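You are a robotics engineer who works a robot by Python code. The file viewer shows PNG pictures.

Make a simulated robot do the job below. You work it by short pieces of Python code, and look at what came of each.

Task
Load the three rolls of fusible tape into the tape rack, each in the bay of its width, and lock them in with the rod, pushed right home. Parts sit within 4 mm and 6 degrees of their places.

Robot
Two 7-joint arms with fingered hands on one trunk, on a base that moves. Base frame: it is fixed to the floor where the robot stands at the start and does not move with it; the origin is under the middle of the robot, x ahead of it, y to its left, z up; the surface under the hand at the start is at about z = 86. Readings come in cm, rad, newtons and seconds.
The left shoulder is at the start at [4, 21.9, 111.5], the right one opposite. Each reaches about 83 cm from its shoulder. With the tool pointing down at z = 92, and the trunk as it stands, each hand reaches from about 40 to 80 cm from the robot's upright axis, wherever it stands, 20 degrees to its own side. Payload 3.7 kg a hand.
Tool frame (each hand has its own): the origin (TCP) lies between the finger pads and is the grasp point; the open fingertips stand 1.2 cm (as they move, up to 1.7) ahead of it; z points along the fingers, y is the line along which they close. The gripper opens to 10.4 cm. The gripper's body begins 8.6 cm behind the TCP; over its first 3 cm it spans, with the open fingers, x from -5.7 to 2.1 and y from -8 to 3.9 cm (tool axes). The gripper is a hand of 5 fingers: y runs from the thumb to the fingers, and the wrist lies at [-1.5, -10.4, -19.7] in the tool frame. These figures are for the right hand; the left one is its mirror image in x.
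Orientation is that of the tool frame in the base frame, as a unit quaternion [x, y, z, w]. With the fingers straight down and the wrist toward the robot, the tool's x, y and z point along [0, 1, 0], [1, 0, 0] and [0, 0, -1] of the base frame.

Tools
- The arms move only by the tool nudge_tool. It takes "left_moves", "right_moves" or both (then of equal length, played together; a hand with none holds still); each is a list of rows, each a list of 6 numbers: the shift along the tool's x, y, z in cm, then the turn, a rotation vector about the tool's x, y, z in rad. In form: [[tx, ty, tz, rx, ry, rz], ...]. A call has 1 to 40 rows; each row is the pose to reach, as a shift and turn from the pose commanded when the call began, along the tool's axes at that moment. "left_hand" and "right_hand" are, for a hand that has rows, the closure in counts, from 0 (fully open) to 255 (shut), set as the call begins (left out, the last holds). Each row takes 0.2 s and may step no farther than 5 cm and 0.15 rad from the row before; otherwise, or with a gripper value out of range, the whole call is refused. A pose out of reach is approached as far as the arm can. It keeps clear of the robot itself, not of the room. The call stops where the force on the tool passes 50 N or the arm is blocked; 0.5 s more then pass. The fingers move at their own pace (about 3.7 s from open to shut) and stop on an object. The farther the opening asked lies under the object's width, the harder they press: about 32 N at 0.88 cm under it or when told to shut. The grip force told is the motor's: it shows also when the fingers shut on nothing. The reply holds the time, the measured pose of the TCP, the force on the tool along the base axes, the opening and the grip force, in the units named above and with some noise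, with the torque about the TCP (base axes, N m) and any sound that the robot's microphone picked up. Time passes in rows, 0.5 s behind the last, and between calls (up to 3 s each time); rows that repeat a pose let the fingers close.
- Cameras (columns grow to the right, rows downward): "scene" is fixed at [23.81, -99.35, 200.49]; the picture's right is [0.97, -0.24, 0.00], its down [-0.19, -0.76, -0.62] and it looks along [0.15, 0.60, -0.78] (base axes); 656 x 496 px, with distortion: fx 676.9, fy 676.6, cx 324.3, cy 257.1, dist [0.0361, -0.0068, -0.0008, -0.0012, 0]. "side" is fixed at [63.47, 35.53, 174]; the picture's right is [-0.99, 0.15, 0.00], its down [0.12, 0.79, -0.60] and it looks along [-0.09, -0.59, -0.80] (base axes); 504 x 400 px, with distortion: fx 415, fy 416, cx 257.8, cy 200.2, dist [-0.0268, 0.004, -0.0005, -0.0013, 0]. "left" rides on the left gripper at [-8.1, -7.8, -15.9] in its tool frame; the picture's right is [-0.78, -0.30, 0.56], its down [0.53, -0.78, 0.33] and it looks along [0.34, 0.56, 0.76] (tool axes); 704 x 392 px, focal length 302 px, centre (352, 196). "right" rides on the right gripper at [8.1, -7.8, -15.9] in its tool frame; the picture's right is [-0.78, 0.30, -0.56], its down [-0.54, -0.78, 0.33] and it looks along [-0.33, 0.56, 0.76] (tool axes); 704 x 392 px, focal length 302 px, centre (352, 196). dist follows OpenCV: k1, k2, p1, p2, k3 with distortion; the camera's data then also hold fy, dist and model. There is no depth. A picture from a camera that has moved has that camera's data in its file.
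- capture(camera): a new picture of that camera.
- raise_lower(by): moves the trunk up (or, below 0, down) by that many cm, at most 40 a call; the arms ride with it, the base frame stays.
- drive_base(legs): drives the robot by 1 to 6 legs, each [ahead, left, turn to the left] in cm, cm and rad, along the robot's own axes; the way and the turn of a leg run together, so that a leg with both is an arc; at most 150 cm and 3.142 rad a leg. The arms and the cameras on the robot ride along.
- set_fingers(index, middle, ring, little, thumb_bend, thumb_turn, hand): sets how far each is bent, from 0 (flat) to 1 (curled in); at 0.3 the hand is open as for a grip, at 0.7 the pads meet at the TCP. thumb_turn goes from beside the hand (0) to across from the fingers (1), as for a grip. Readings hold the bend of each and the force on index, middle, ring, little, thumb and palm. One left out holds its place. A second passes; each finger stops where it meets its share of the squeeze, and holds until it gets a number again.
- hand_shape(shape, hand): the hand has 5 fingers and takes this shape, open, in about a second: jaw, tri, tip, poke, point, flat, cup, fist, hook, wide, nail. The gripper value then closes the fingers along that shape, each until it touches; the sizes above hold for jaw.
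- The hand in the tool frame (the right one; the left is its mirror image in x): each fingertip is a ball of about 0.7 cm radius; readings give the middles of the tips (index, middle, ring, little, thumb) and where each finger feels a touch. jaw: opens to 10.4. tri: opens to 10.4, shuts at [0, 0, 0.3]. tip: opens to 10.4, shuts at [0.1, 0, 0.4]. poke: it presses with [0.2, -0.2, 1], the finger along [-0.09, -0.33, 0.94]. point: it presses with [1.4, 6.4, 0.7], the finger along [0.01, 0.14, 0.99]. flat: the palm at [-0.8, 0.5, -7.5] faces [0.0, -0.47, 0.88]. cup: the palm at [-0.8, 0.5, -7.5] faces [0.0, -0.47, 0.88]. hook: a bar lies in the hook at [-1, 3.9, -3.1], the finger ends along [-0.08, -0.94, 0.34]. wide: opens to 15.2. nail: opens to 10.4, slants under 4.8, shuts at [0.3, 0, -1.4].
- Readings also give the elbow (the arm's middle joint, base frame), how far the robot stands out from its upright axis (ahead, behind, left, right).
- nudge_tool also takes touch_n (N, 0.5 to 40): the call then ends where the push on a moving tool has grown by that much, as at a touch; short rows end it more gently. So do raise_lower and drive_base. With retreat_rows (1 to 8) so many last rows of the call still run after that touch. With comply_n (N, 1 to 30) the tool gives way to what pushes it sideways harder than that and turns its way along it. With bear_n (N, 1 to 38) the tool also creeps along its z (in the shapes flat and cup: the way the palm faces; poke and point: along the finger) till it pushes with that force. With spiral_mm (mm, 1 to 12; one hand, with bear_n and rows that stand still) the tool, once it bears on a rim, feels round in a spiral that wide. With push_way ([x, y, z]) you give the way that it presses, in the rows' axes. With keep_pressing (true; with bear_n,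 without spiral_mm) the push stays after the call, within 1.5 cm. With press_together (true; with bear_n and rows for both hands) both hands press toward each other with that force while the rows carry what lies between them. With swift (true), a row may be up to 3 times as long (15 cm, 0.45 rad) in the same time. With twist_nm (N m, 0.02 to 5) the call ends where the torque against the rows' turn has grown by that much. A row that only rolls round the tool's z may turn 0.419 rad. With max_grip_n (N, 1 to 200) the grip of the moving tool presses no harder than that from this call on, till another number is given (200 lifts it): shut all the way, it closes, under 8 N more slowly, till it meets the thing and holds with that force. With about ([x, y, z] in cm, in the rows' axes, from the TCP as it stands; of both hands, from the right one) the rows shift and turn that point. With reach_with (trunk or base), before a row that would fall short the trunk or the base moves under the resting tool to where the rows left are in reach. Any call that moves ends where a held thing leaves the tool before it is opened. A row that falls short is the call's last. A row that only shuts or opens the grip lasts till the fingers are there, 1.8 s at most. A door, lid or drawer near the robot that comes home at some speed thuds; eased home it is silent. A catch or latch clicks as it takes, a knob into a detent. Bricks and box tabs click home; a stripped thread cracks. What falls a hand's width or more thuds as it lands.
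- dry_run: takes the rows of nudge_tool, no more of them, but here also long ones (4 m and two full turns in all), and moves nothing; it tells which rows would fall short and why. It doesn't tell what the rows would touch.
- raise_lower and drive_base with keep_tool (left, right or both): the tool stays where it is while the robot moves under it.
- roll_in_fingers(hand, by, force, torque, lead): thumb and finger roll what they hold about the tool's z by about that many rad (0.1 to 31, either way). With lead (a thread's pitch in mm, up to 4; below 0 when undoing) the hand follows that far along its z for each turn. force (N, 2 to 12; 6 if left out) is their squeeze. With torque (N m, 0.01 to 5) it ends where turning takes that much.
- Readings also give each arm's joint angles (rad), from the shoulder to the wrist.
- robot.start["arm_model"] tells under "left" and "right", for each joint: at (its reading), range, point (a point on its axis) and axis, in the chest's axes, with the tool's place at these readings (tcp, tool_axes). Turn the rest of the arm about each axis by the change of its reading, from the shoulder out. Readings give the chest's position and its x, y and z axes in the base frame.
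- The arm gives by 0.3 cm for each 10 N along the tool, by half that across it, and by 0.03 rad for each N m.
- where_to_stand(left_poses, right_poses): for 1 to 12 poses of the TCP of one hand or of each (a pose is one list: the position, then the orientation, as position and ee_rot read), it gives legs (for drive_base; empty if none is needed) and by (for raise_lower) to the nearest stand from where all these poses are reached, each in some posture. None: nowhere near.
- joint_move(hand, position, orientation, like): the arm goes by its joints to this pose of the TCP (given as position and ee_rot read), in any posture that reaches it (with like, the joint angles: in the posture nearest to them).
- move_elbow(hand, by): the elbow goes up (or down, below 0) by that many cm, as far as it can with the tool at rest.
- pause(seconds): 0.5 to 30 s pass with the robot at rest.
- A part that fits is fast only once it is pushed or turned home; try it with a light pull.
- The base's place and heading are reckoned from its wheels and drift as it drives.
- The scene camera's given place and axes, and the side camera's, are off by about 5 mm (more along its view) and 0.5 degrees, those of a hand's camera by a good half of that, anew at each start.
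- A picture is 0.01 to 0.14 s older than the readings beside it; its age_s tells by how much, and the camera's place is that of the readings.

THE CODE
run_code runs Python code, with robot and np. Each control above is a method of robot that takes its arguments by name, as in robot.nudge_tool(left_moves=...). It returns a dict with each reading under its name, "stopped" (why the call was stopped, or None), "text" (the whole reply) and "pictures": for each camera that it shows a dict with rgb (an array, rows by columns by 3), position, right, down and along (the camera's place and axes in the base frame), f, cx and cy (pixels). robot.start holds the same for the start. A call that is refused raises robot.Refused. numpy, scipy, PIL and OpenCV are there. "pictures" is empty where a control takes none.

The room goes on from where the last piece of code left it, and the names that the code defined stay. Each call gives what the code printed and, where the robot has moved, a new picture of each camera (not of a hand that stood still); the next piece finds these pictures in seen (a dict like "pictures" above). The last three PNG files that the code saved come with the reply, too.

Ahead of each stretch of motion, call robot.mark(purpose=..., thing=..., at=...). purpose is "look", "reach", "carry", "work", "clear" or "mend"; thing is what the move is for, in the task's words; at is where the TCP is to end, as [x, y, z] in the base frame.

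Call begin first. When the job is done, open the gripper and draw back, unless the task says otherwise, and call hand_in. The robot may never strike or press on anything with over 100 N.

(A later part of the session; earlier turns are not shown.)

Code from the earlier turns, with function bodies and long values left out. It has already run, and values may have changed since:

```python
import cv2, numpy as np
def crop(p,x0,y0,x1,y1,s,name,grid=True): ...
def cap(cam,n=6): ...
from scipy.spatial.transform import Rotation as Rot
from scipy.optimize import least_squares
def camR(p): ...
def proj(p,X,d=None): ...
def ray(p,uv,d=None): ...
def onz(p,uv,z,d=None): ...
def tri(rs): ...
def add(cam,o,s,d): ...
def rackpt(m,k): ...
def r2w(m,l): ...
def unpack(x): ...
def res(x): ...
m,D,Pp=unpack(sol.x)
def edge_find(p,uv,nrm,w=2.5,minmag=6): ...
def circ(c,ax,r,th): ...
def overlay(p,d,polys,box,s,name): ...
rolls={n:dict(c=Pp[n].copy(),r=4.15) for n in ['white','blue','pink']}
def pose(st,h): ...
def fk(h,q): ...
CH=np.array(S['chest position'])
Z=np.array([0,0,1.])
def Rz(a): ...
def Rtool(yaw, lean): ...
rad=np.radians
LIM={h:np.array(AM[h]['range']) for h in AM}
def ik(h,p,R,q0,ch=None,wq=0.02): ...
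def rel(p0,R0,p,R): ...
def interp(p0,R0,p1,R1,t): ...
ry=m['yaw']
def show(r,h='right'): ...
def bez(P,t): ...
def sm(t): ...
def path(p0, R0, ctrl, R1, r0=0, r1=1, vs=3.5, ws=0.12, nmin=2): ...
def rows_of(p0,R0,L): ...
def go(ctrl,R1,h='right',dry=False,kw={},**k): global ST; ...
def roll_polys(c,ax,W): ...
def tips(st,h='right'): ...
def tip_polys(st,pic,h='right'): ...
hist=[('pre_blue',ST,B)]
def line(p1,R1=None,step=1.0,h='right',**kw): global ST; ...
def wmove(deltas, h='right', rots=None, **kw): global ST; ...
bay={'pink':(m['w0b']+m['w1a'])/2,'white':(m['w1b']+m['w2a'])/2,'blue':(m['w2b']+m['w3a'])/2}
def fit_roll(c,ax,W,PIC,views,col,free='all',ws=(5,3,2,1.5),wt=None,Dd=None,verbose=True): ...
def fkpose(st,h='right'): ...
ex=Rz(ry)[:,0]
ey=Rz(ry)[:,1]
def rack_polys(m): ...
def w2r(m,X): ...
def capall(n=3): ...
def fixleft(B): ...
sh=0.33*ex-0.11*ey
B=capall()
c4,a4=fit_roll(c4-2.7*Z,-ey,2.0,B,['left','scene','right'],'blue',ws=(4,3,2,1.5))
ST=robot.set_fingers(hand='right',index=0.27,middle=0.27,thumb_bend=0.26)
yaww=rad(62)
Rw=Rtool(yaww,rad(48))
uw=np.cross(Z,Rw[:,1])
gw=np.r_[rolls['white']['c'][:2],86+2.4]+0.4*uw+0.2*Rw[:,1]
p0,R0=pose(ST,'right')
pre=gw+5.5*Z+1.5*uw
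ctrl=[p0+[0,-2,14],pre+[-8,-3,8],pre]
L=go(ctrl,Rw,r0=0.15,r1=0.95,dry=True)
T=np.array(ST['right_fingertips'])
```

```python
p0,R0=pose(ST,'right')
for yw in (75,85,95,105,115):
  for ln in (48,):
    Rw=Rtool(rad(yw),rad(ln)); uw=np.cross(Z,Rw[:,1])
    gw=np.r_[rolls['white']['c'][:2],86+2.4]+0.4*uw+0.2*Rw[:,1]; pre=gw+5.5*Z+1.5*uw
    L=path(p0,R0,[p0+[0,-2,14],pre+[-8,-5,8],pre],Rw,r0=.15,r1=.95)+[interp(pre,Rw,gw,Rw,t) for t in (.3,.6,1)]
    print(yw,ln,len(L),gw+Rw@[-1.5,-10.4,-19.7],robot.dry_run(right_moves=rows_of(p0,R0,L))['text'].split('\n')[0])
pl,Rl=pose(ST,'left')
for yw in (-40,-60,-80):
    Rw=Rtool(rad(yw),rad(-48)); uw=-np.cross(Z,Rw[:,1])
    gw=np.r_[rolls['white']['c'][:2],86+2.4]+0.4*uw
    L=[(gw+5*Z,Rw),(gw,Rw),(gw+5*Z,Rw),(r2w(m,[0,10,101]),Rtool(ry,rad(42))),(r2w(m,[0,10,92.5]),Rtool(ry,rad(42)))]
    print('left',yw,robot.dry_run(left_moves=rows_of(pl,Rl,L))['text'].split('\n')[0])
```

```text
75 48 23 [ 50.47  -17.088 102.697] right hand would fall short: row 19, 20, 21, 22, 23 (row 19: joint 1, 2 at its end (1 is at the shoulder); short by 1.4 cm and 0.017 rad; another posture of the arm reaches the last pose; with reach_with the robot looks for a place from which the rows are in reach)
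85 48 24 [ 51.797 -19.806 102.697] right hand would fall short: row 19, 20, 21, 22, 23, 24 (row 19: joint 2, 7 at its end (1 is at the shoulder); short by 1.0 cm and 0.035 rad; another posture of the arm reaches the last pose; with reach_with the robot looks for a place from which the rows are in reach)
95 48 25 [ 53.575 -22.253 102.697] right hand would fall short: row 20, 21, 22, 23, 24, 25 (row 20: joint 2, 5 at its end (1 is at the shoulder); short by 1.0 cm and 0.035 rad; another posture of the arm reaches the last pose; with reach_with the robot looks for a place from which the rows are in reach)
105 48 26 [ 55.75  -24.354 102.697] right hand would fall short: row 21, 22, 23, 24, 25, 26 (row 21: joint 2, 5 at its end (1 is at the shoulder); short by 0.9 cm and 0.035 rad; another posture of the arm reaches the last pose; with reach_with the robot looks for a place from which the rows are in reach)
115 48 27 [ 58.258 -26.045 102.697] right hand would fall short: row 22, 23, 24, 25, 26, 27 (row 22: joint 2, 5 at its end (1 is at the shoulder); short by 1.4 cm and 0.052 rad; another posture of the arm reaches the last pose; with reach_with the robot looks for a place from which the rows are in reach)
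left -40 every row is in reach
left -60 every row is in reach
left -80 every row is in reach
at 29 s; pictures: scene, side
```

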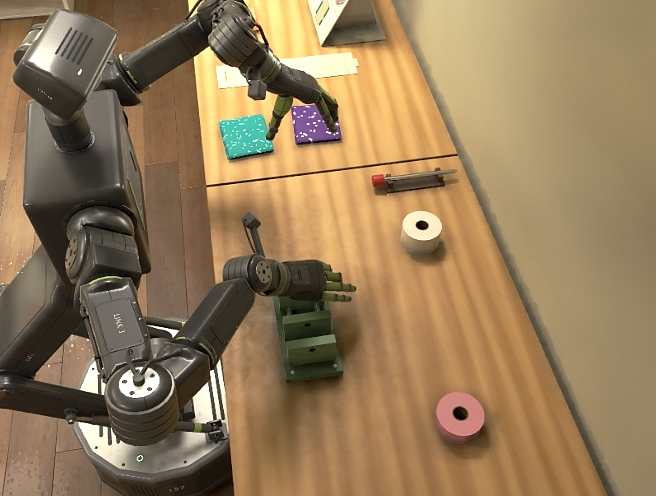

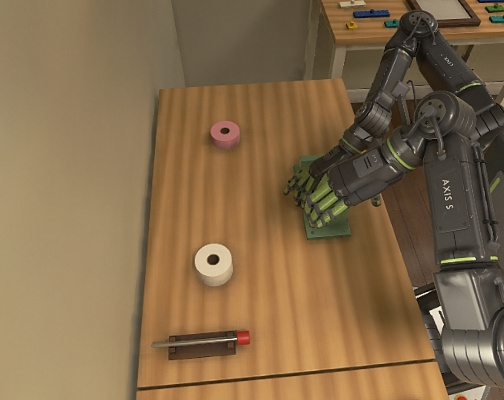

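```python
def simpath(q,L,h='right',pr=0):
    out=[]
    for i,(p,R) in enumerate(L):
        q,e,pts=ik(h,p,R,q); out.append((q,e,pts))
        if pr and (i%pr==0 or i==len(L)-1): print('  ',p.round(1),q.round(2),'e',round(e,1),'elb',pts[3].round(0),'wr',pts[5].round(0))
    return q,out
def ik_elb(h,p,R,q0,ez):
    def f(q):
        pp,RRr,pts=fk(h,q); return np.r_[(pp+CH-p),20*Rot.from_matrix(RRr@R.T).as_rotvec(),0.05*(pts[3,2]+CH[2]-ez)]
    s=least_squares(f,np.clip(q0,LIM[h][:,0]+.06,LIM[h][:,1]-.06),bounds=(LIM[h][:,0]+.05,LIM[h][:,1]-.05)); return s.x,np.linalg.norm(f(s.x)[:6]),fk(h,s.x)[2]+CH
qc=np.array(ST['right_joint angles'])
up=p0+[1.5,-1,8.5]
qup,_=simpath(qc,path(p0,R0,[p0+[0,-.5,5],up],R0),pr=5)
for yw in (50,65):
    Rw=Rtool(rad(yw),rad(48)); uw=np.cross(Z,Rw[:,1])
    gw=np.r_[rolls['white']['c'][:2],86+2.4]+0.4*uw+0.2*Rw[:,1]; pre=gw+8*Z+3*uw
    for ez in (108,114):
        qw,e,pts=ik_elb('right',pre,Rw,np.array([1.5,0.5,-1.7,1.4,-2.5,0.3,-2]),ez); print(yw,ez,qw,e,pts[3])
        for t in (0.2,.4,.6,.8):
            p,R,pts=fk('right',qup+(qw-qup)*t); print('     jm',(p+CH).round(1),'elb',(pts[3]+CH).round(0),'wr',(pts[5]+CH).round(0),'cam',(p+CH+R@[8.6,-8.5,-17]).round(0))
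        q,_=simpath(qw,[interp(pre,Rw,gw,Rw,t) for t in (.3,.6,1)],pr=3)
        tg=r2w(m,[0,bay['white'],99.3])
        q,_=simpath(q,path(gw,Rw,[gw+[0,0,11],tg+[7,-2,7],tg+[0,0,4],tg],Rtool(ry,rad(-42)),r0=.08,r1=.85),pr=4)
```

```text
[ 38.3 -21.2  93.6] [-0.6   1.76  0.5   2.44 -2.07  0.76 -1.7 ] e 0.0 elb [  9. -53. 116.] wr [ 27. -30. 111.]
   [ 39.8 -22.2 101.4] [-0.42  1.79  0.62  2.35 -1.67  0.89 -1.91] e 0.0 elb [  9. -53. 118.] wr [ 29. -31. 119.]
50 108 [ 1.519  0.444 -1.526  1.605 -2.553  1.163 -2.952] 0.013703578130223232 [ 33.493 -33.783 110.119]
     jm [ 44.2 -31.3  98.9] elb [  6. -54. 110.] wr [ 31. -38. 115.] cam [ 34. -29. 117.]
     jm [ 48.6 -31.7  93.2] elb [ 10. -52. 102.] wr [ 35. -39. 109.] cam [ 38. -29. 111.]
     jm [ 53.9 -24.4  89.4] elb [ 18. -48.  99.] wr [ 41. -32. 106.] cam [ 42. -21. 106.]
     jm [ 59.1 -14.9  90.1] elb [ 27. -41. 102.] wr [ 46. -20. 108.] cam [ 43. -10. 103.]
   [64.9 -9.1 94. ] [ 1.48  0.45 -1.54  1.58 -2.59  1.11 -2.94] e 0.0 elb [ 33. -34. 109.] wr [ 48.  -8. 108.]
   [ 66.5 -10.5  88.4] [ 1.38  0.44 -1.58  1.48 -2.69  0.99 -2.91] e 0.0 elb [ 33. -34. 106.] wr [ 49. -10. 103.]
   [ 66.5 -10.5  89.1] [ 1.4   0.45 -1.58  1.49 -2.68  1.   -2.92] e 0.0 elb [ 33. -34. 106.] wr [ 49. -10. 103.]
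   [ 60.6 -14.8  97.4] [ 1.5   0.69 -1.42  1.78 -2.38  1.15 -2.84] e 0.0 elb [ 30. -41. 110.] wr [ 45. -16. 113.]
   [ 52.8 -19.9 101.2] [ 1.5   0.99 -1.25  2.01 -2.06  1.18 -2.62] e 0.0 elb [ 23. -48. 111.] wr [ 39. -25. 119.]
   [ 45.9 -23.6 102.8] [ 1.45  1.31 -1.15  2.14 -1.74  1.06 -2.42] e 0.0 elb [ 14. -52. 111.] wr [ 34. -33. 120.]
   [ 39.8 -25.9 102.3] [ 1.38  1.64 -1.19  2.24 -1.42  0.8  -2.32] e 0.0 elb [  4. -54. 112.] wr [ 29. -39. 117.]
   [ 37.3 -26.2  99.3] [ 1.33  1.77 -1.3   2.31 -1.36  0.63 -2.35] e 0.0 elb [  0. -53. 113.] wr [ 26. -40. 113.]
50 114 [ 1.664  0.436 -1.725  1.605 -2.481  1.08  -2.826] 1.4436227271547404e-13 [ 33.5   -33.583 114.   ]
     jm [ 44.2 -30.7  98.7] elb [  6. -54. 110.] wr [ 31. -38. 115.] cam [ 34. -29. 117.]
     jm [ 48.6 -29.8  93.1] elb [ 10. -52. 103.] wr [ 35. -38. 109.] cam [ 38. -28. 111.]
     jm [ 53.8 -21.3  89.6] elb [ 19. -47. 100.] wr [ 42. -30. 106.] cam [ 42. -19. 107.]
     jm [ 58.5 -12.3  90.2] elb [ 28. -41. 104.] wr [ 46. -18. 108.] cam [ 43.  -8. 104.]
   [64.9 -9.1 94. ] [ 1.62  0.44 -1.74  1.58 -2.53  1.04 -2.81] e 0.0 elb [ 34. -34. 113.] wr [ 48.  -8. 108.]
   [ 66.5 -10.5  88.4] [ 1.52  0.43 -1.78  1.48 -2.64  0.94 -2.77] e 0.0 elb [ 34. -33. 110.] wr [ 49. -10. 103.]
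   [ 66.5 -10.5  89.1] [ 1.53  0.44 -1.77  1.49 -2.62  0.94 -2.78] e 0.0 elb [ 34. -34. 110.] wr [ 49. -10. 103.]
   [ 60.6 -14.8  97.4] [ 1.67  0.7  -1.64  1.78 -2.33  1.06 -2.73] e 0.0 elb [ 30. -41. 114.] wr [ 45. -16. 113.]
   [ 52.8 -19.9 101.2] [ 1.71  1.02 -1.51  2.   -2.01  1.07 -2.56] e 0.0 elb [ 22. -48. 114.] wr [ 39. -25. 119.]
   [ 45.9 -23.6 102.8] [ 1.71  1.33 -1.43  2.14 -1.71  0.99 -2.41] e 0.0 elb [ 13. -52. 113.] wr [ 34. -33. 120.]
   [ 39.8 -25.9 102.3] [ 1.66  1.64 -1.46  2.24 -1.43  0.82 -2.31] e 0.0 elb [  4. -54. 112.] wr [ 29. -39. 117.]
   [ 37.3 -26.2  99.3] [ 1.61  1.76 -1.55  2.31 -1.4   0.69 -2.33] e 0.0 elb [  0. -54. 111.] wr [ 26. -40. 113.]
65 108 [ 1.781  0.558 -1.889  1.678 -2.384  0.74  -2.952] 0.0691778022501477 [ 31.445 -37.144 116.784]
     jm [ 44.2 -29.3  99.4] elb [  6. -54. 111.] wr [ 30. -38. 115.] cam [ 34. -28. 117.]
     jm [ 48.8 -27.9  95.1] elb [ 10. -52. 104.] wr [ 35. -38. 110.] cam [ 36. -27. 112.]
     jm [ 53.7 -19.6  92.4] elb [ 18. -49. 102.] wr [ 41. -30. 107.] cam [ 39. -20. 107.]
     jm [ 58.  -11.1  92.3] elb [ 27. -43. 107.] wr [ 45. -20. 108.] cam [ 41. -11. 104.]
   [64.5 -9.6 94. ] [ 1.73  0.55 -1.9   1.64 -2.43  0.7  -2.94] e 0.0 elb [ 32. -37. 115.] wr [ 48. -13. 108.]
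   [ 66.4 -10.5  88.4] [ 1.6   0.52 -1.9   1.52 -2.56  0.61 -2.91] e 0.0 elb [ 32. -36. 112.] wr [ 50. -14. 103.]
   [ 66.4 -10.5  89.1] [ 1.62  0.53 -1.9   1.52 -2.54  0.62 -2.92] e 0.0 elb [ 32. -36. 112.] wr [ 50. -14. 103.]
   [ 60.3 -15.   97.5] [ 1.82  0.78 -1.85  1.8  -2.19  0.73 -2.87] e 0.0 elb [ 27. -43. 117.] wr [ 45. -20. 113.]
   [ 52.7 -19.9 101.3] [ 1.9   1.08 -1.77  2.   -1.89  0.8  -2.71] e 0.0 elb [ 20. -49. 117.] wr [ 39. -27. 118.]
   [ 45.8 -23.7 102.8] [ 1.94  1.37 -1.72  2.13 -1.62  0.84 -2.54] e 0.0 elb [ 12. -53. 114.] wr [ 34. -34. 119.]
   [ 39.8 -25.9 102.3] [ 1.93  1.64 -1.73  2.24 -1.42  0.83 -2.35] e 0.0 elb [  4. -54. 111.] wr [ 29. -39. 117.]
   [ 37.3 -26.2  99.3] [ 1.89  1.76 -1.79  2.31 -1.43  0.75 -2.32] e 0.0 elb [  0. -53. 110.] wr [ 26. -40. 113.]
65 114 [ 1.787  0.556 -1.896  1.677 -2.379  0.736 -2.952] 0.02316143847370808 [ 31.44  -37.103 116.929]
     jm [ 44.2 -29.3  99.4] elb [  6. -54. 111.] wr [ 30. -38. 115.] cam [ 34. -28. 117.]
     jm [ 48.8 -27.8  95.1] elb [ 10. -52. 104.] wr [ 35. -38. 109.] cam [ 36. -27. 112.]
     jm [ 53.7 -19.4  92.4] elb [ 18. -49. 102.] wr [ 41. -30. 107.] cam [ 39. -20. 107.]
     jm [ 57.9 -11.   92.3] elb [ 27. -43. 107.] wr [ 45. -20. 108.] cam [ 41. -11. 104.]
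   [64.5 -9.6 94. ] [ 1.73  0.55 -1.9   1.64 -2.43  0.7  -2.94] e 0.0 elb [ 32. -37. 115.] wr [ 48. -13. 108.]
   [ 66.4 -10.5  88.4] [ 1.6   0.52 -1.91  1.52 -2.56  0.61 -2.9 ] e 0.0 elb [ 32. -36. 112.] wr [ 50. -14. 103.]
   [ 66.4 -10.5  89.1] [ 1.62  0.53 -1.91  1.52 -2.54  0.61 -2.91] e 0.0 elb [ 32. -36. 112.] wr [ 50. -14. 103.]
   [ 60.3 -15.   97.5] [ 1.82  0.78 -1.85  1.8  -2.19  0.72 -2.87] e 0.0 elb [ 27. -43. 117.] wr [ 45. -20. 113.]
   [ 52.7 -19.9 101.3] [ 1.91  1.08 -1.77  2.   -1.89  0.8  -2.71] e 0.0 elb [ 20. -49. 117.] wr [ 39. -27. 118.]
   [ 45.8 -23.7 102.8] [ 1.95  1.37 -1.73  2.13 -1.62  0.84 -2.54] e 0.0 elb [ 12. -53. 114.] wr [ 34. -34. 119.]
   [ 39.8 -25.9 102.3] [ 1.94  1.64 -1.73  2.24 -1.42  0.83 -2.35] e 0.0 elb [  4. -54. 111.] wr [ 29. -39. 117.]
   [ 37.3 -26.2  99.3] [ 1.89  1.76 -1.8   2.31 -1.43  0.75 -2.32] e 0.0 elb [  0. -53. 110.] wr [ 26. -40. 113.]
at 29 s; pictures: none, as the robot has not moved
```

```python
yaww=rad(48); Rw=Rtool(yaww,rad(48)); uw=np.cross(Z,Rw[:,1])
gw=np.r_[rolls['white']['c'][:2],86+2.4]+0.4*uw+0.2*Rw[:,1]; pre=gw+11*Z+2*uw
up=np.array([44,-22.5,105.5])
Lr=path(p0,R0,[p0+[0,-1,10],up],R0,vs=3)
qup,_=simpath(qc,Lr,pr=5)
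qw,e,pts=ik_elb('right',pre,Rw,np.array([1.5,0.5,-1.7,1.4,-2.5,0.3,-2]),119); print(qw,e,pts[3])
for t in np.linspace(.1,.9,9):
    p,R,pts=fk('right',qup+(qw-qup)*t); print('     jm',(p+CH).round(1),'thumb',(p+CH+R@T[4]).round(1),'elb',(pts[3]+CH).round(0),'wr',(pts[5]+CH).round(0),'cam',(p+CH+R@[8.6,-8.5,-17]).round(0))
n=len(Lr); Ll=[interp(pl,Rl,np.array([39,11,118.]),Rl,sm((i+1)/n)) for i in range(n)]
print(n,robot.dry_run(right_moves=rows_of(p0,R0,Lr),left_moves=rows_of(pl,Rl,Ll))['text'])
for p,R in Lr: print(w2r(m,T[4]@R.T+p))
```

```text
[ 38.3 -21.2  93.5] [-0.61  1.76  0.5   2.44 -2.08  0.76 -1.69] e 0.0 elb [  9. -53. 116.] wr [ 27. -30. 111.]
   [ 42.2 -22.4 104.4] [-0.43  1.89  0.67  2.23 -1.54  0.87 -1.98] e 0.0 elb [ 10. -52. 121.] wr [ 31. -31. 122.]
   [ 44.  -22.5 105.5] [-0.46  1.94  0.7   2.15 -1.48  0.85 -2.03] e 0.0 elb [ 11. -51. 122.] wr [ 33. -32. 123.]
[ 1.842  0.398 -1.885  1.562 -2.341  1.017 -2.761] 3.639235010310773e-11 [ 33.058 -32.498 119.   ]
     jm [ 45.7 -30.1 104.8] thumb [ 39.6 -28.9 104.5] elb [  8. -53. 119.] wr [ 33. -38. 121.] cam [ 36. -28. 123.]
     jm [ 46.7 -34.9 102.3] thumb [ 40.7 -33.3 101.9] elb [  6. -54. 114.] wr [ 33. -42. 118.] cam [ 37. -33. 121.]
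     jm [ 48.  -36.3  98.6] thumb [ 42.1 -34.6  98.2] elb [  7. -54. 109.] wr [ 34. -44. 114.] cam [ 38. -34. 117.]
     jm [ 50.1 -34.2  94.9] thumb [ 44.1 -32.9  94.5] elb [  9. -53. 105.] wr [ 36. -43. 111.] cam [ 40. -33. 113.]
     jm [ 52.7 -29.4  92.2] thumb [ 46.6 -28.9  91.7] elb [ 14. -51. 102.] wr [ 40. -39. 108.] cam [ 43. -29. 110.]
     jm [ 55.3 -23.2  90.8] thumb [ 49.1 -23.8  90.1] elb [ 19. -48. 102.] wr [ 44. -33. 107.] cam [ 44. -22. 109.]
     jm [ 57.4 -17.   90.7] thumb [ 51.6 -18.8  89.8] elb [ 25. -45. 103.] wr [ 46. -26. 108.] cam [ 45. -15. 107.]
     jm [ 59.5 -12.2  91.8] thumb [ 54.1 -15.2  90.8] elb [ 29. -41. 107.] wr [ 48. -18. 110.] cam [ 45.  -9. 106.]
     jm [61.9 -9.5 94.4] thumb [ 57.2 -13.5  93.7] elb [ 32. -37. 113.] wr [ 48. -12. 112.] cam [ 45.  -5. 105.]
8 every row is in reach
left fingertips at the last pose, as now bent (base frame): [[44.8, 10.5, 117.6], [44.9, 12.2, 117.5], [45.0, 13.9, 117.9], [44.7, 15.4, 119.8], [33.1, 11.1, 117.7]]
right fingertips at the last pose, as now bent (base frame): [[49.5, -22.2, 105.7], [50.3, -23.8, 105.0], [52.9, -26.7, 106.0], [51.2, -29.4, 106.8], [37.8, -22.0, 105.7]]
[-5.576 14.938 93.496]
[-5.502 14.785 95.064]
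[-5.168 14.542 97.658]
[ -4.482  14.322 100.182]
[ -3.313  14.144 102.521]
[ -1.553  14.036 104.456]
[ -0.234  14.013 105.315]
[  0.24   14.013 105.543]
at 29 s; pictures: scene, side
```

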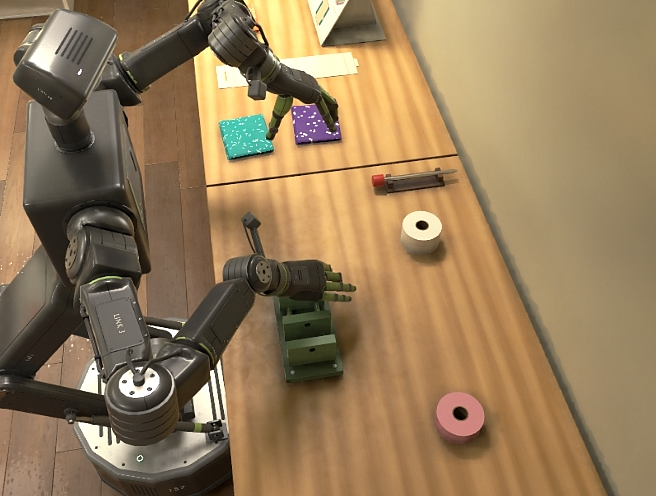

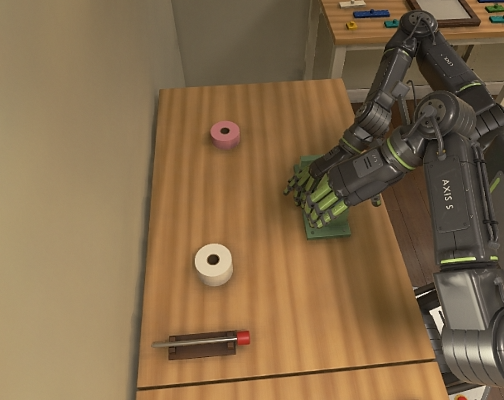

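```python
up=p0+[0.3,-1.0,7.5]
Lr=path(p0,R0,[up],R0,vs=2)
qup,_=simpath(qc,Lr,pr=5)
def ik_q1(h,p,R,q0,q1):
    def f(q):
        pp,RRr,pts=fk(h,q); return np.r_[(pp+CH-p),20*Rot.from_matrix(RRr@R.T).as_rotvec(),(q[0]-q1)]
    s=least_squares(f,np.clip(q0,LIM[h][:,0]+.06,LIM[h][:,1]-.06),bounds=(LIM[h][:,0]+.05,LIM[h][:,1]-.05)); return s.x,np.linalg.norm(f(s.x)[:6]),fk(h,s.x)[2]+CH
for mid,fr in (([43,-22,105],0.0),([46,-21,105],0.1),([48,-20,105],0.2)):
  for q1 in (1.0,1.4,1.8):
    Rm=interp(p0,R0,p0,Rw,fr)[1]
    qm,e,pts=ik_q1('right',np.array(mid,float),Rm,np.array([q1,1.2,-q1,2.2,-1.7,1,-2]),q1); print(mid,q1,qm,round(e,2),pts[3])
    print('    ',[tuple((fk('right',qup+(qm-qup)*t)[0]+CH).round(1).tolist()) for t in (.15,.3,.5,.7,.85)])
```

```text
[ 38.3 -21.2  93.3] [-0.62  1.76  0.5   2.44 -2.09  0.75 -1.68] e 0.0 elb [  9. -53. 116.] wr [ 27. -30. 110.]
   [ 38.5 -22.1 100.1] [-0.41  1.73  0.6   2.4  -1.73  0.91 -1.89] e 0.0 elb [  8. -53. 116.] wr [ 28. -31. 117.]
   [ 38.6 -22.2 100.4] [-0.41  1.73  0.6   2.4  -1.72  0.92 -1.9 ] e 0.0 elb [  8. -53. 117.] wr [ 28. -31. 118.]
[43, -22, 105] 1.0 [ 1.     1.111 -0.458  2.2   -1.783  1.505 -2.038] 0.0 [ 17.507 -50.021 105.06 ]
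     [(39.4, -25.2, 101.2), (40.0, -27.1, 101.7), (40.8, -27.6, 102.1), (41.7, -26.2, 102.8), (42.4, -24.3, 103.7)]
[43, -22, 105] 1.4 [ 1.4    1.283 -0.967  2.2   -1.689  1.27  -1.998] 0.0 [ 14.654 -51.919 110.9  ]
     [(39.3, -24.8, 101.2), (39.9, -26.3, 101.7), (40.8, -26.4, 102.3), (41.7, -25.0, 103.1), (42.4, -23.4, 103.9)]
[43, -22, 105] 1.8 [ 1.8    1.325 -1.421  2.2   -1.642  1.149 -1.986] 0.0 [ 13.337 -52.253 114.06 ]
     [(39.3, -24.7, 101.2), (39.9, -25.9, 101.7), (40.8, -25.5, 102.3), (41.7, -23.8, 103.1), (42.4, -22.5, 103.9)]
[46, -21, 105] 1.0 [ 1.     0.859 -0.386  2.118 -1.973  1.713 -2.222] 0.0 [ 22.943 -45.524 101.639]
     [(39.9, -26.4, 101.2), (40.8, -28.9, 101.4), (42.2, -29.6, 101.3), (43.9, -27.4, 101.8), (45.1, -24.5, 103.0)]
[46, -21, 105] 1.4 [ 1.4    1.137 -0.955  2.118 -1.795  1.356 -2.108] 0.0 [ 18.816 -50.072 110.202]
     [(39.8, -25.5, 101.1), (40.7, -27.3, 101.5), (42.2, -27.2, 101.7), (43.8, -25.1, 102.5), (45.0, -22.9, 103.5)]
[46, -21, 105] 1.8 [ 1.8    1.2   -1.433  2.118 -1.718  1.179 -2.073] 0.0 [ 16.952 -50.811 114.879]
     [(39.7, -25.2, 101.1), (40.7, -26.5, 101.4), (42.2, -25.6, 101.8), (43.8, -23.2, 102.6), (44.9, -21.5, 103.6)]
[48, -20, 105] 1.0 [ 1.     0.658 -0.329  2.068 -2.16   1.863 -2.428] 0.0 [ 26.51  -40.879  99.391]
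     [(40.3, -27.3, 101.2), (41.4, -30.5, 101.0), (43.2, -31.2, 100.4), (45.5, -28.4, 100.7), (47.1, -24.5, 102.2)]
[48, -20, 105] 1.4 [ 1.4    1.025 -0.946  2.068 -1.889  1.428 -2.218] 0.0 [ 21.821 -48.241 109.699]
     [(40.0, -26.0, 101.0), (41.3, -28.0, 101.2), (43.1, -27.8, 101.1), (45.3, -25.1, 101.8), (46.7, -22.4, 103.1)]
[48, -20, 105] 1.8 [ 1.8    1.103 -1.439  2.068 -1.789  1.212 -2.157] 0.0 [ 19.61  -49.384 115.487]
     [(40.0, -25.5, 101.0), (41.3, -26.9, 101.2), (43.2, -25.6, 101.3), (45.2, -22.5, 102.1), (46.6, -20.5, 103.3)]
at 29 s; pictures: none, as the robot has not moved
```

```python
up=p0+[0.3,-0.8,8.0]
Lr=path(p0,R0,[up],R0,vs=1.9); n=len(Lr)
Ll=[interp(pl,Rl,np.array([38,12,118.]),Rl,sm((i+1)/n)) for i in range(n)]
robot.mark(purpose='clear',thing='blue (narrow) roll of fusible tape',at=[float(x) for x in up])
ST=robot.nudge_tool(right_moves=rows_of(p0,R0,Lr),left_moves=rows_of(pl,Rl,Ll)); show(ST)
if ST['stopped'] is None:
    qup=np.array(ST['right_joint angles'])
    mid=np.array([48,-20,104.5]); Rm=interp(p0,R0,p0,Rw,0.2)[1]
    qm,e,pts=ik_q1('right',mid,Rm,np.array([1.8,1.2,-1.5,2.2,-1.7,1,-2]),1.8)
    tr=np.array([fk('right',qup+(qm-qup)*t)[0]+CH for t in np.linspace(0,1,8)]); print(tr)
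    if tr[:,2].min()>100:
        robot.mark(purpose='reach',thing='white (wide) roll of fusible tape',at=[float(x) for x in gw])
        ST=robot.joint_move(hand='right',position=[float(x) for x in mid],orientation=[float(x) for x in Rot.from_matrix(Rm).as_quat()],like=[float(x) for x in qm]); show(ST)
        pre=gw+5.5*Z+1.0*uw
        L=go([pre+[-4,-2,7],pre],Rw,r1=0.95,dry=True)
        q,out=simpath(np.array(ST['right_joint angles']),L,pr=3)
        if min(o[2][3,2] for o in out)>106: go([pre+[-4,-2,7],pre],Rw,r1=0.95,kw=dict(max_grip_n=14))
```

```text
stopped: None t 31.6
  right_position [38.52, -21.84, 101.07]
  right_ee_rot [0.711, 0.669, 0.159, -0.15]
  right_wrist_force [0.6, -0.9, 0.0]
  right_moment [-0.01, -0.01, 0.02]
  right_gripper_width 10.8
  right_finger_force 0.0
  right_shape fingers
  right_bend [0.28, 0.27, 0.05, 0.0, 0.23, 0.97]
  right_finger forces [0.1, 0.0, 0.0, 0.1, 0.1, 0.0]
  right_fingertips [[0.56, 6.0, 0.23], [-0.99, 6.46, 0.3], [-3.21, 9.17, -1.79], [-5.39, 7.65, -3.66], [0.13, -6.22, 0.04]]
  right_joint angles [-0.38, 1.749, 0.606, 2.396, -1.695, 0.925, -1.887]
  right_elbow [7.97, -52.66, 117.14]
  right joints allow a turn about the tool's z of [6.109, -0.524]
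  trunk travel left (down, up) [-35.2, 11.9]
  robot x, y, heading [-0.04, 0.12, 0.003]
  chest position [0.03, -0.04, 111.38]
[[ 38.533 -21.927 101.306]
 [ 39.885 -25.337 101.783]
 [ 41.071 -26.844 101.794]
 [ 42.406 -26.488 101.668]
 [ 43.873 -24.735 101.759]
 [ 45.307 -22.401 102.231]
 [ 46.647 -20.492 103.102]
 [ 48.    -20.    104.5  ]]
stopped: None t 36.2
  right_position [47.97, -20.03, 104.48]
  right_ee_rot [0.66, 0.744, 0.099, -0.041]
  right_wrist_force [-0.2, 0.8, -0.5]
  right_moment [0.01, 0.01, 0.01]
  right_gripper_width 10.94
  right_finger_force 0.2
  right_shape fingers
  right_bend [0.28, 0.27, 0.05, 0.01, 0.21, 0.98]
  right_finger forces [0.0, 0.1, 0.1, 0.0, 0.0, 0.0]
  right_fingertips [[0.59, 6.18, 0.28], [-0.99, 6.46, 0.3], [-3.21, 9.17, -1.79], [-5.26, 7.5, -3.34], [0.09, -6.35, -0.01]]
  right_joint angles [1.749, 1.105, -1.391, 2.077, -1.806, 1.225, -2.161]
  right_elbow [19.87, -49.41, 114.79]
  trunk travel left (down, up) [-35.2, 11.9]
  robot x, y, heading [-0.04, 0.12, 0.003]
  chest position [0.32, 0.01, 111.54]
14 rows; every row is in reach
   [ 48.5 -19.7 104.3] [ 1.74  1.08 -1.4   2.06 -1.82  1.22 -2.17] e 0.0 elb [ 20. -49. 115.] wr [ 37. -26. 122.]
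   [ 54.5 -16.1 102.4] [ 1.73  0.85 -1.48  1.89 -1.99  1.2  -2.31] e 0.0 elb [ 26. -44. 115.] wr [ 42. -20. 120.]
   [ 58.9 -13.6 100.3] [ 1.73  0.68 -1.58  1.76 -2.16  1.17 -2.5 ] e 0.0 elb [ 30. -40. 116.] wr [ 45. -15. 118.]
   [ 62.3 -11.6  97.9] [ 1.72  0.54 -1.69  1.66 -2.33  1.11 -2.66] e 0.0 elb [ 32. -37. 115.] wr [ 47. -11. 114.]
   [65.4 -9.9 94.4] [ 1.67  0.43 -1.8   1.55 -2.5   1.03 -2.77] e 0.0 elb [ 34. -33. 114.] wr [ 48.  -9. 109.]
   [65.8 -9.8 93.9] [ 1.66  0.42 -1.8   1.53 -2.51  1.02 -2.77] e 0.0 elb [ 34. -33. 114.] wr [ 49.  -8. 108.]
14 rows; every row is in reach
stopped: None t 40.0
  right_position [65.97, -9.94, 93.89]
  right_ee_rot [0.329, 0.852, -0.147, 0.38]
  right_wrist_force [-0.2, -0.1, 0.0]
  right_moment [-0.03, -0.04, 0.05]
  right_gripper_width 10.94
  right_finger_force 0.0
  right_shape fingers
  right_bend [0.28, 0.27, 0.05, 0.0, 0.21, 0.98]
  right_finger forces [0.0, 0.1, 0.0, 0.0, 0.0, 0.0]
  right_fingertips [[0.59, 6.18, 0.28], [-0.99, 6.46, 0.3], [-3.21, 9.17, -1.79], [-5.38, 7.87, -3.94], [0.09, -6.35, -0.01]]
  right_joint angles [1.754, 0.398, -1.932, 1.539, -2.463, 0.969, -2.683]
  right_elbow [33.66, -32.45, 116.29]
  right joints allow a turn about the tool's z of [2.443, -0.175]
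  trunk travel left (down, up) [-35.2, 11.9]
  robot x, y, heading [-0.04, 0.12, 0.003]
  chest position [0.25, 0.1, 111.43]
err [ 0.208 -0.157 -0.01 ] [-0.076 -0.046 -0.24 ]
at 40 s; pictures: scene, right, left, side
```

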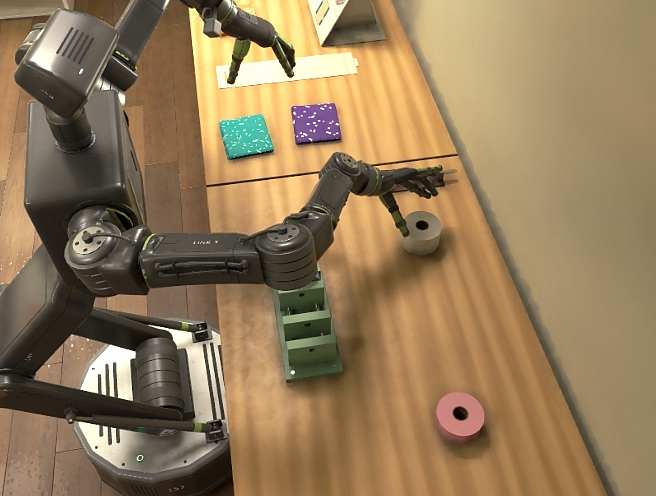

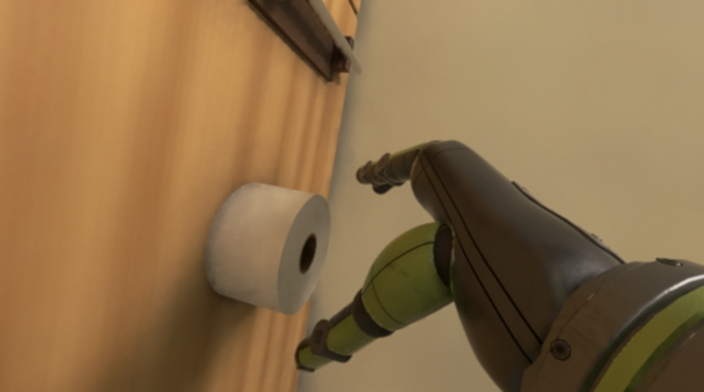

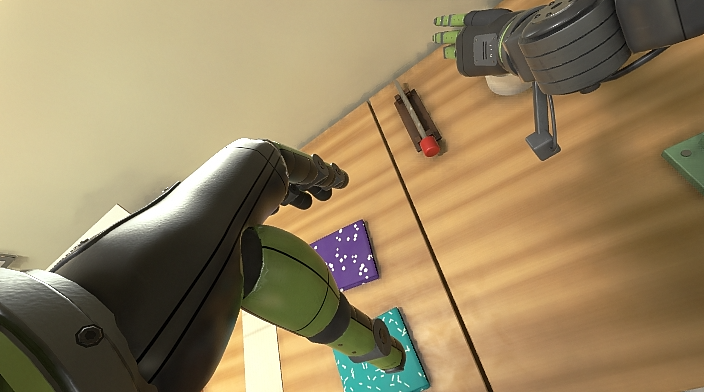

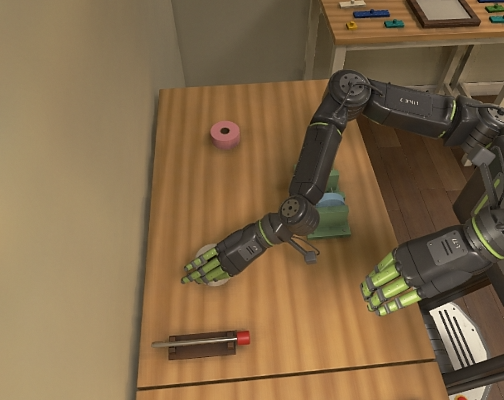

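```python
B=capall(); hist.append(('pre_white',ST,B))
cw=np.r_[rolls['white']['c'][:2],88.48]
overlay(B['right'],D['right'],roll_polys(cw,Z,5.0)+tip_polys(ST,B['right']),(190,150,430,385),4,'a.png')
overlay(B['scene'],D['scene'],roll_polys(cw,Z,5.0)+tip_polys(ST,B['scene']),(360,155,470,265),8,'b.png')
overlay(B['side'],D['side'],roll_polys(r2w(m,[0,bay['blue'],92.16]),ey,2.0)[:2]+tip_polys(ST,B['side']),(170,170,360,300),5,'c.png');
```

```text
at 40 s; pictures: a.png, b.png, c.png
```

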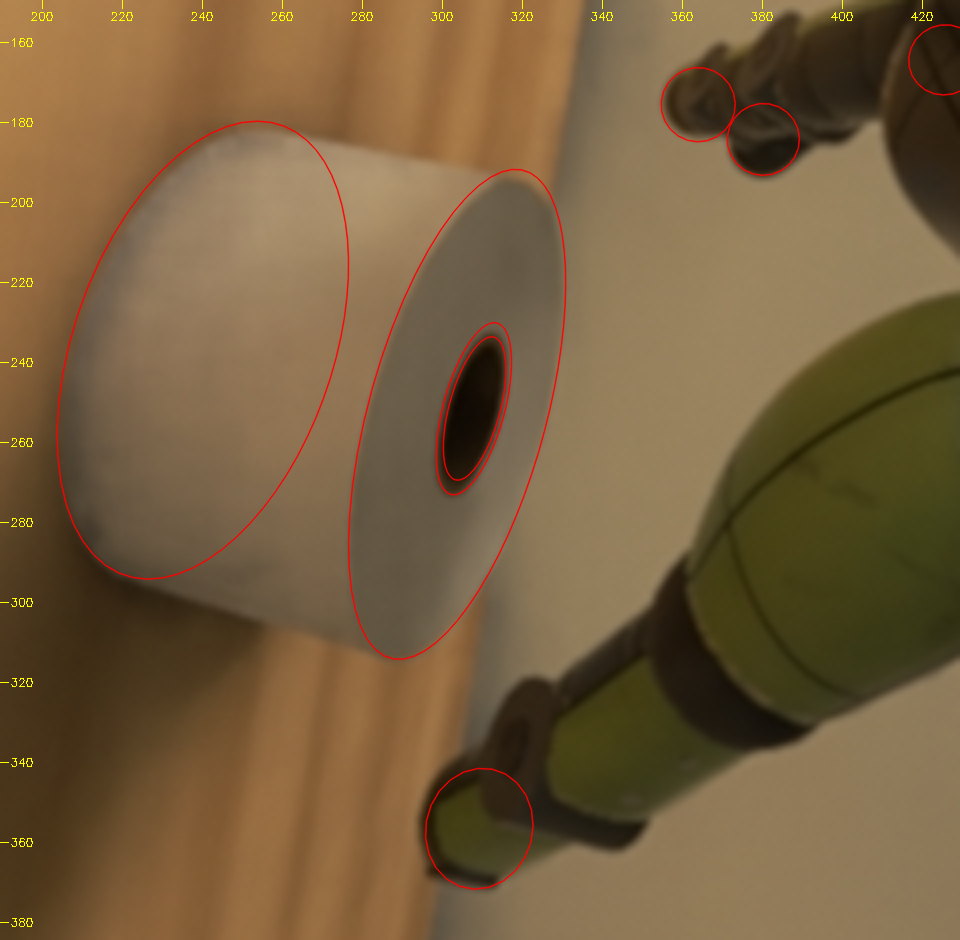

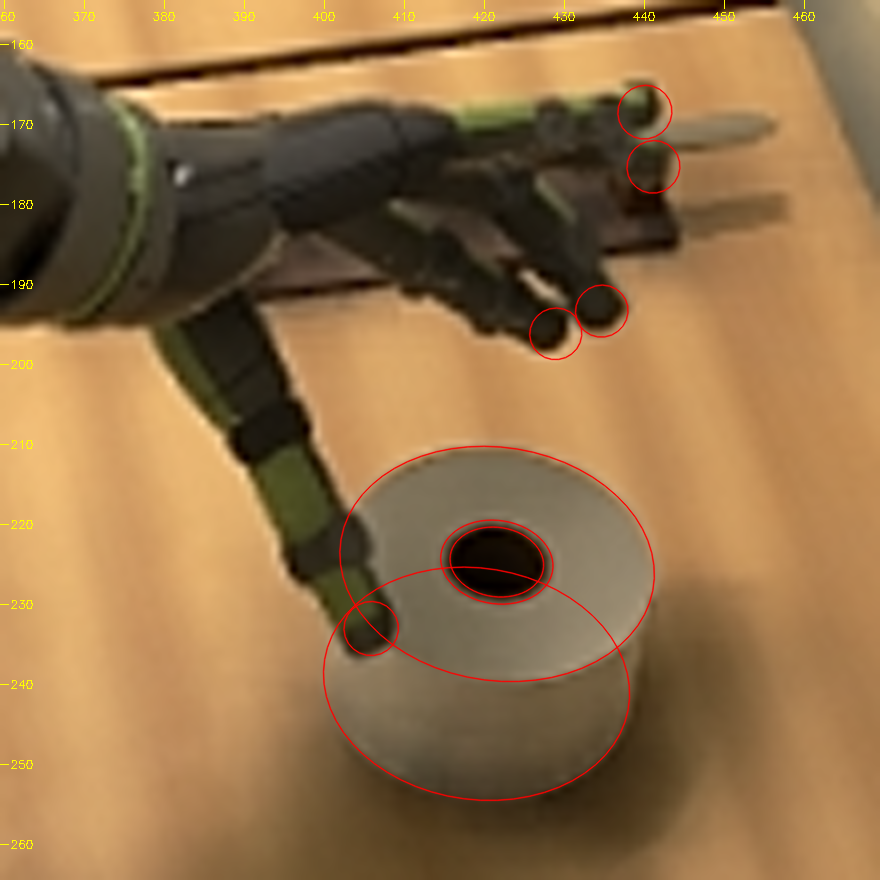

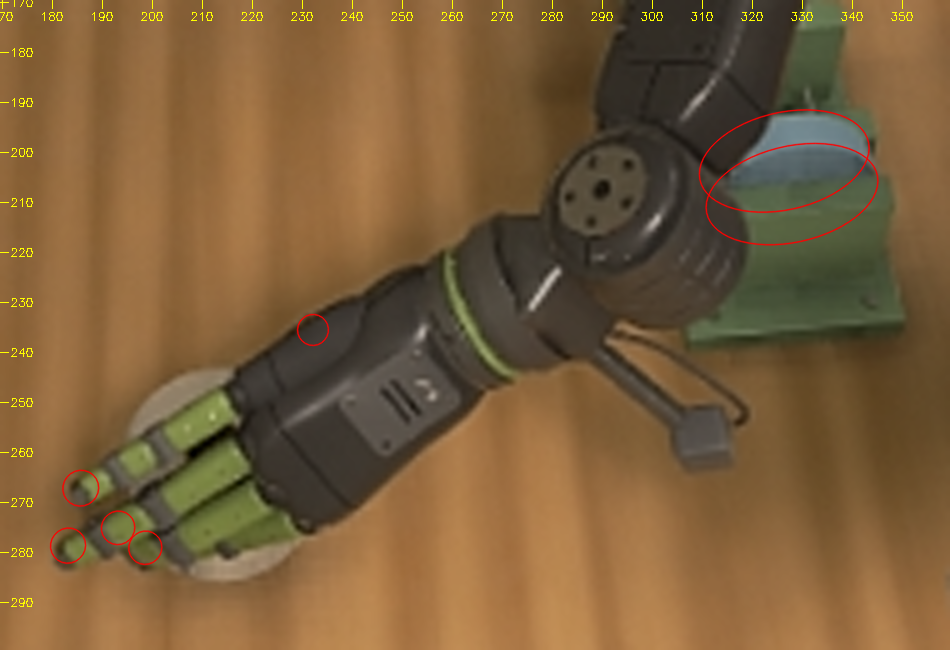

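```python
d=gw-pre
wmove([d*t for t in (.2,.45,.7,.9,1)],touch_n=3)
if ST['stopped'] is None:
    ST=robot.set_fingers(hand='right',index=0.55,middle=0.55,thumb_bend=0.58); show(ST); print(tips(ST))
B=capall()
overlay(B['right'],D['right'],roll_polys(cw,Z,5.0)+tip_polys(ST,B['right']),(240,150,430,385),4,'a.png')
overlay(B['scene'],D['scene'],roll_polys(cw,Z,5.0)+tip_polys(ST,B['scene']),(360,165,470,275),8,'b.png');
```

```text
stopped: None t 42.8
  right_position [66.65, -10.45, 88.53]
  right_ee_rot [0.327, 0.852, -0.147, 0.38]
  right_wrist_force [0.6, 0.2, -0.4]
  right_moment [-0.01, -0.02, 0.03]
  right_gripper_width 10.94
  right_finger_force 0.1
  right_shape fingers
  right_bend [0.28, 0.27, 0.05, 0.0, 0.21, 0.98]
  right_finger forces [0.0, 0.0, 0.1, 0.0, 0.1, 0.0]
  right_fingertips [[0.59, 6.18, 0.28], [-0.99, 6.46, 0.3], [-3.21, 9.17, -1.79], [-5.38, 7.87, -3.94], [0.09, -6.35, -0.01]]
  right_joint angles [1.648, 0.384, -1.965, 1.478, -2.587, 0.913, -2.613]
  right_elbow [34.29, -32.16, 112.95]
  right joints allow a turn about the tool's z of [2.269, -0.349]
  trunk travel left (down, up) [-35.2, 11.9]
  robot x, y, heading [-0.04, 0.12, 0.003]
  chest position [0.26, 0.1, 111.43]
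stopped: None t 44.0
  right_position [66.58, -10.4, 88.5]
  right_ee_rot [0.328, 0.852, -0.146, 0.381]
  right_wrist_force [0.1, -0.5, -1.0]
  right_mean force [0.17, 0.05, -0.1]
  right_moment [0.04, -0.01, -0.01]
  right_gripper_width 8.31
  right_finger_force 3.9
  right_shape fingers
  right_bend [0.38, 0.43, 0.05, 0.0, 0.33, 0.98]
  right_finger forces [0.3, 4.0, 0.0, 0.1, 4.0, 0.0]
  right_fingertips [[0.73, 4.38, 0.79], [-1.13, 4.05, 0.44], [-3.21, 9.17, -1.79], [-5.38, 7.87, -3.94], [0.15, -5.37, 0.26]]
  right_touch [[0.55, 3.39, -0.82], [-1.06, 3.63, 0.33], None, None, [0.08, -4.65, -0.02]]
  right_joint angles [1.646, 0.386, -1.963, 1.478, -2.588, 0.913, -2.611]
  right_elbow [34.34, -31.98, 113.03]
  trunk travel left (down, up) [-35.2, 11.9]
  robot x, y, heading [-0.04, 0.12, 0.003]
  chest position [0.27, 0.09, 111.43]
[[ 69.592  -7.216  87.434]
 [ 70.097  -8.119  89.053]
 [ 73.322  -4.138  92.096]
 [ 72.334  -5.002  95.145]
 [ 63.051 -14.448  88.209]]
at 44 s; pictures: scene, right, side, a.png, b.png
```

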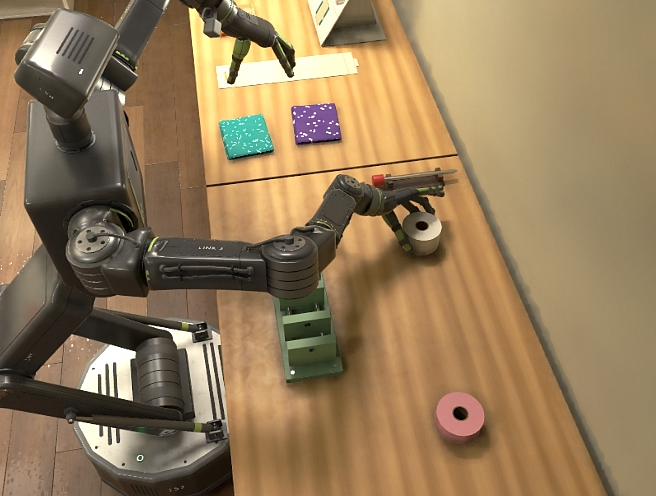

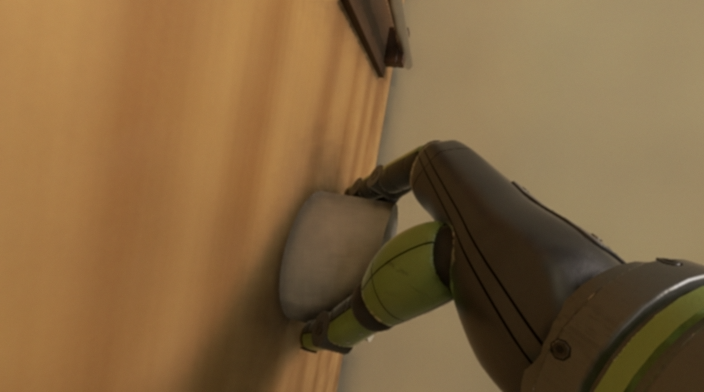

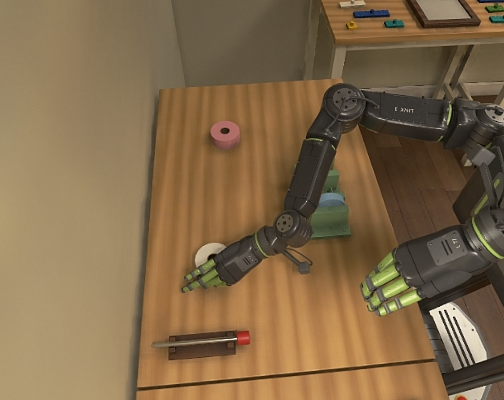

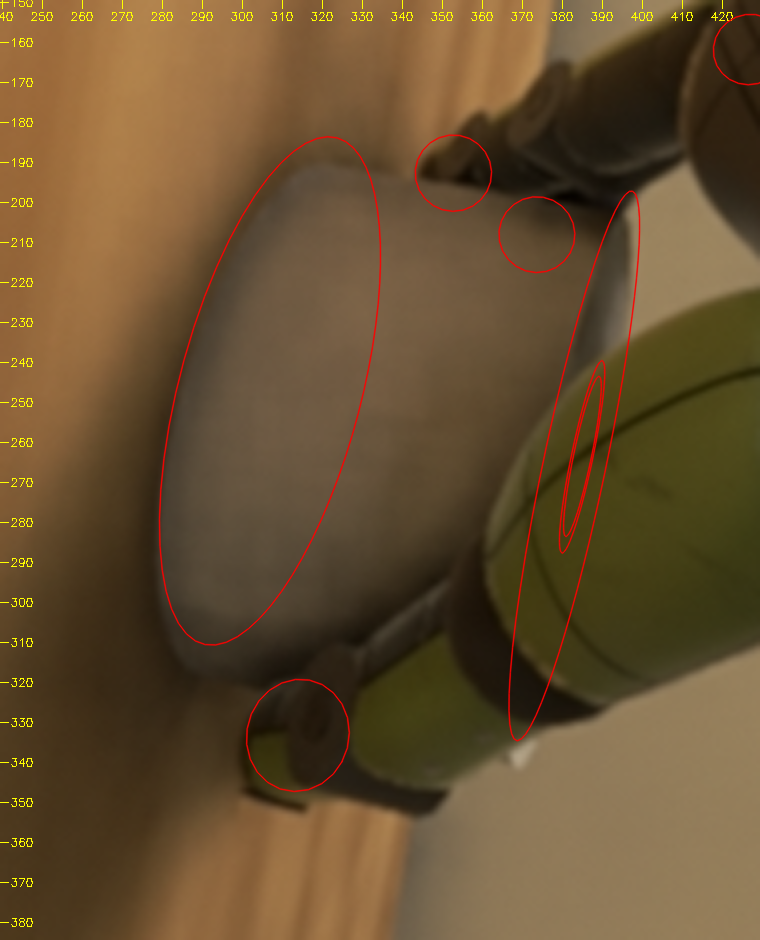

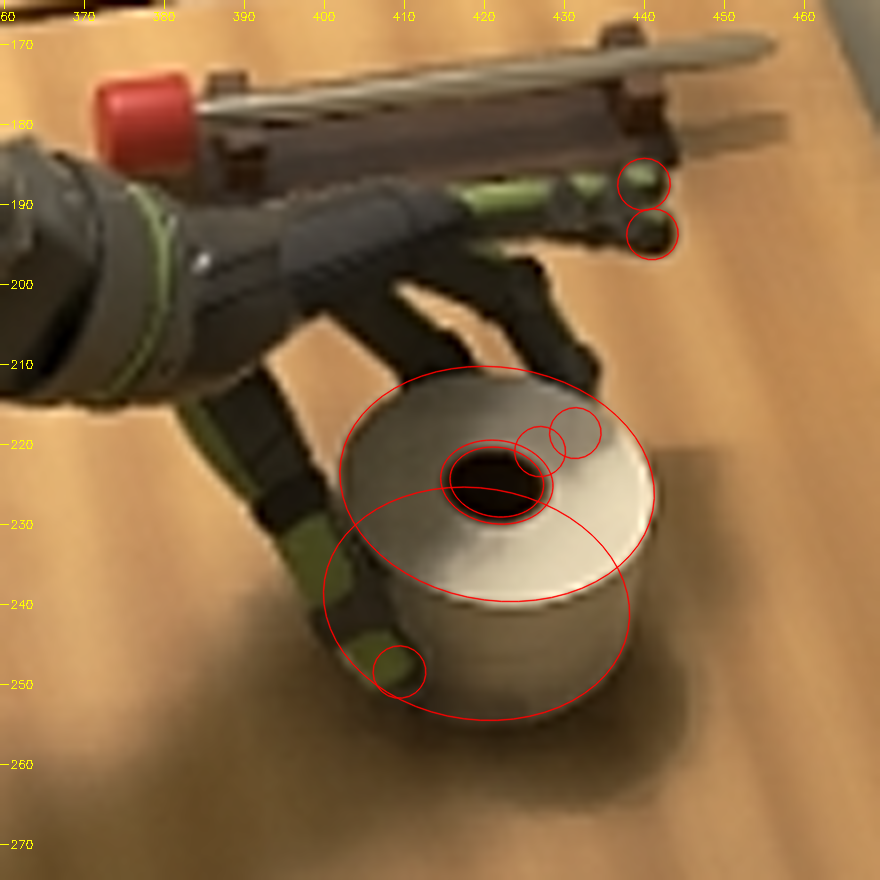

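```python
robot.mark(purpose='carry',thing='white (wide) roll of fusible tape',at=[float(x) for x in r2w(m,[0.4,bay['white'],92.7])])
wmove([[0,0,z] for z in (0,0.1,0.3,0.7,1.3,2.0)])
B=capall()
overlay(B['right'],D['right'],roll_polys(cw+2*Z-0.3*Rw[:,1],Z,5.0)+tip_polys(ST,B['right']),(240,150,430,385),4,'a.png')
overlay(B['scene'],D['scene'],roll_polys(cw+2*Z-0.3*Rw[:,1],Z,5.0)+tip_polys(ST,B['scene']),(360,165,470,275),8,'b.png');
```

```text
stopped: None t 45.6
  right_position [66.57, -10.59, 90.4]
  right_ee_rot [0.328, 0.852, -0.146, 0.381]
  right_wrist_force [-0.1, -1.3, -0.7]
  right_moment [-0.01, 0.01, 0.0]
  right_gripper_width 8.6
  right_finger_force 4.4
  right_shape fingers
  right_bend [0.37, 0.44, 0.05, 0.0, 0.33, 0.97]
  right_finger forces [0.1, 4.6, 0.1, 0.1, 4.7, 0.0]
  right_fingertips [[0.56, 4.67, 0.57], [-1.1, 4.01, 0.56], [-3.21, 9.17, -1.79], [-5.38, 7.87, -3.94], [0.15, -5.37, 0.26]]
  right_touch [None, [-1.01, 3.67, 0.45], None, None, [0.11, -4.79, 0.02]]
  right_joint angles [1.684, 0.396, -1.957, 1.501, -2.545, 0.925, -2.639]
  right_elbow [33.73, -32.35, 114.1]
  right joints allow a turn about the tool's z of [2.269, -0.349]
  trunk travel left (down, up) [-35.2, 11.9]
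  robot x, y, heading [-0.04, 0.12, 0.003]
  chest position [0.26, 0.09, 111.44]
at 46 s; pictures: scene, right, side, a.png, b.png
```

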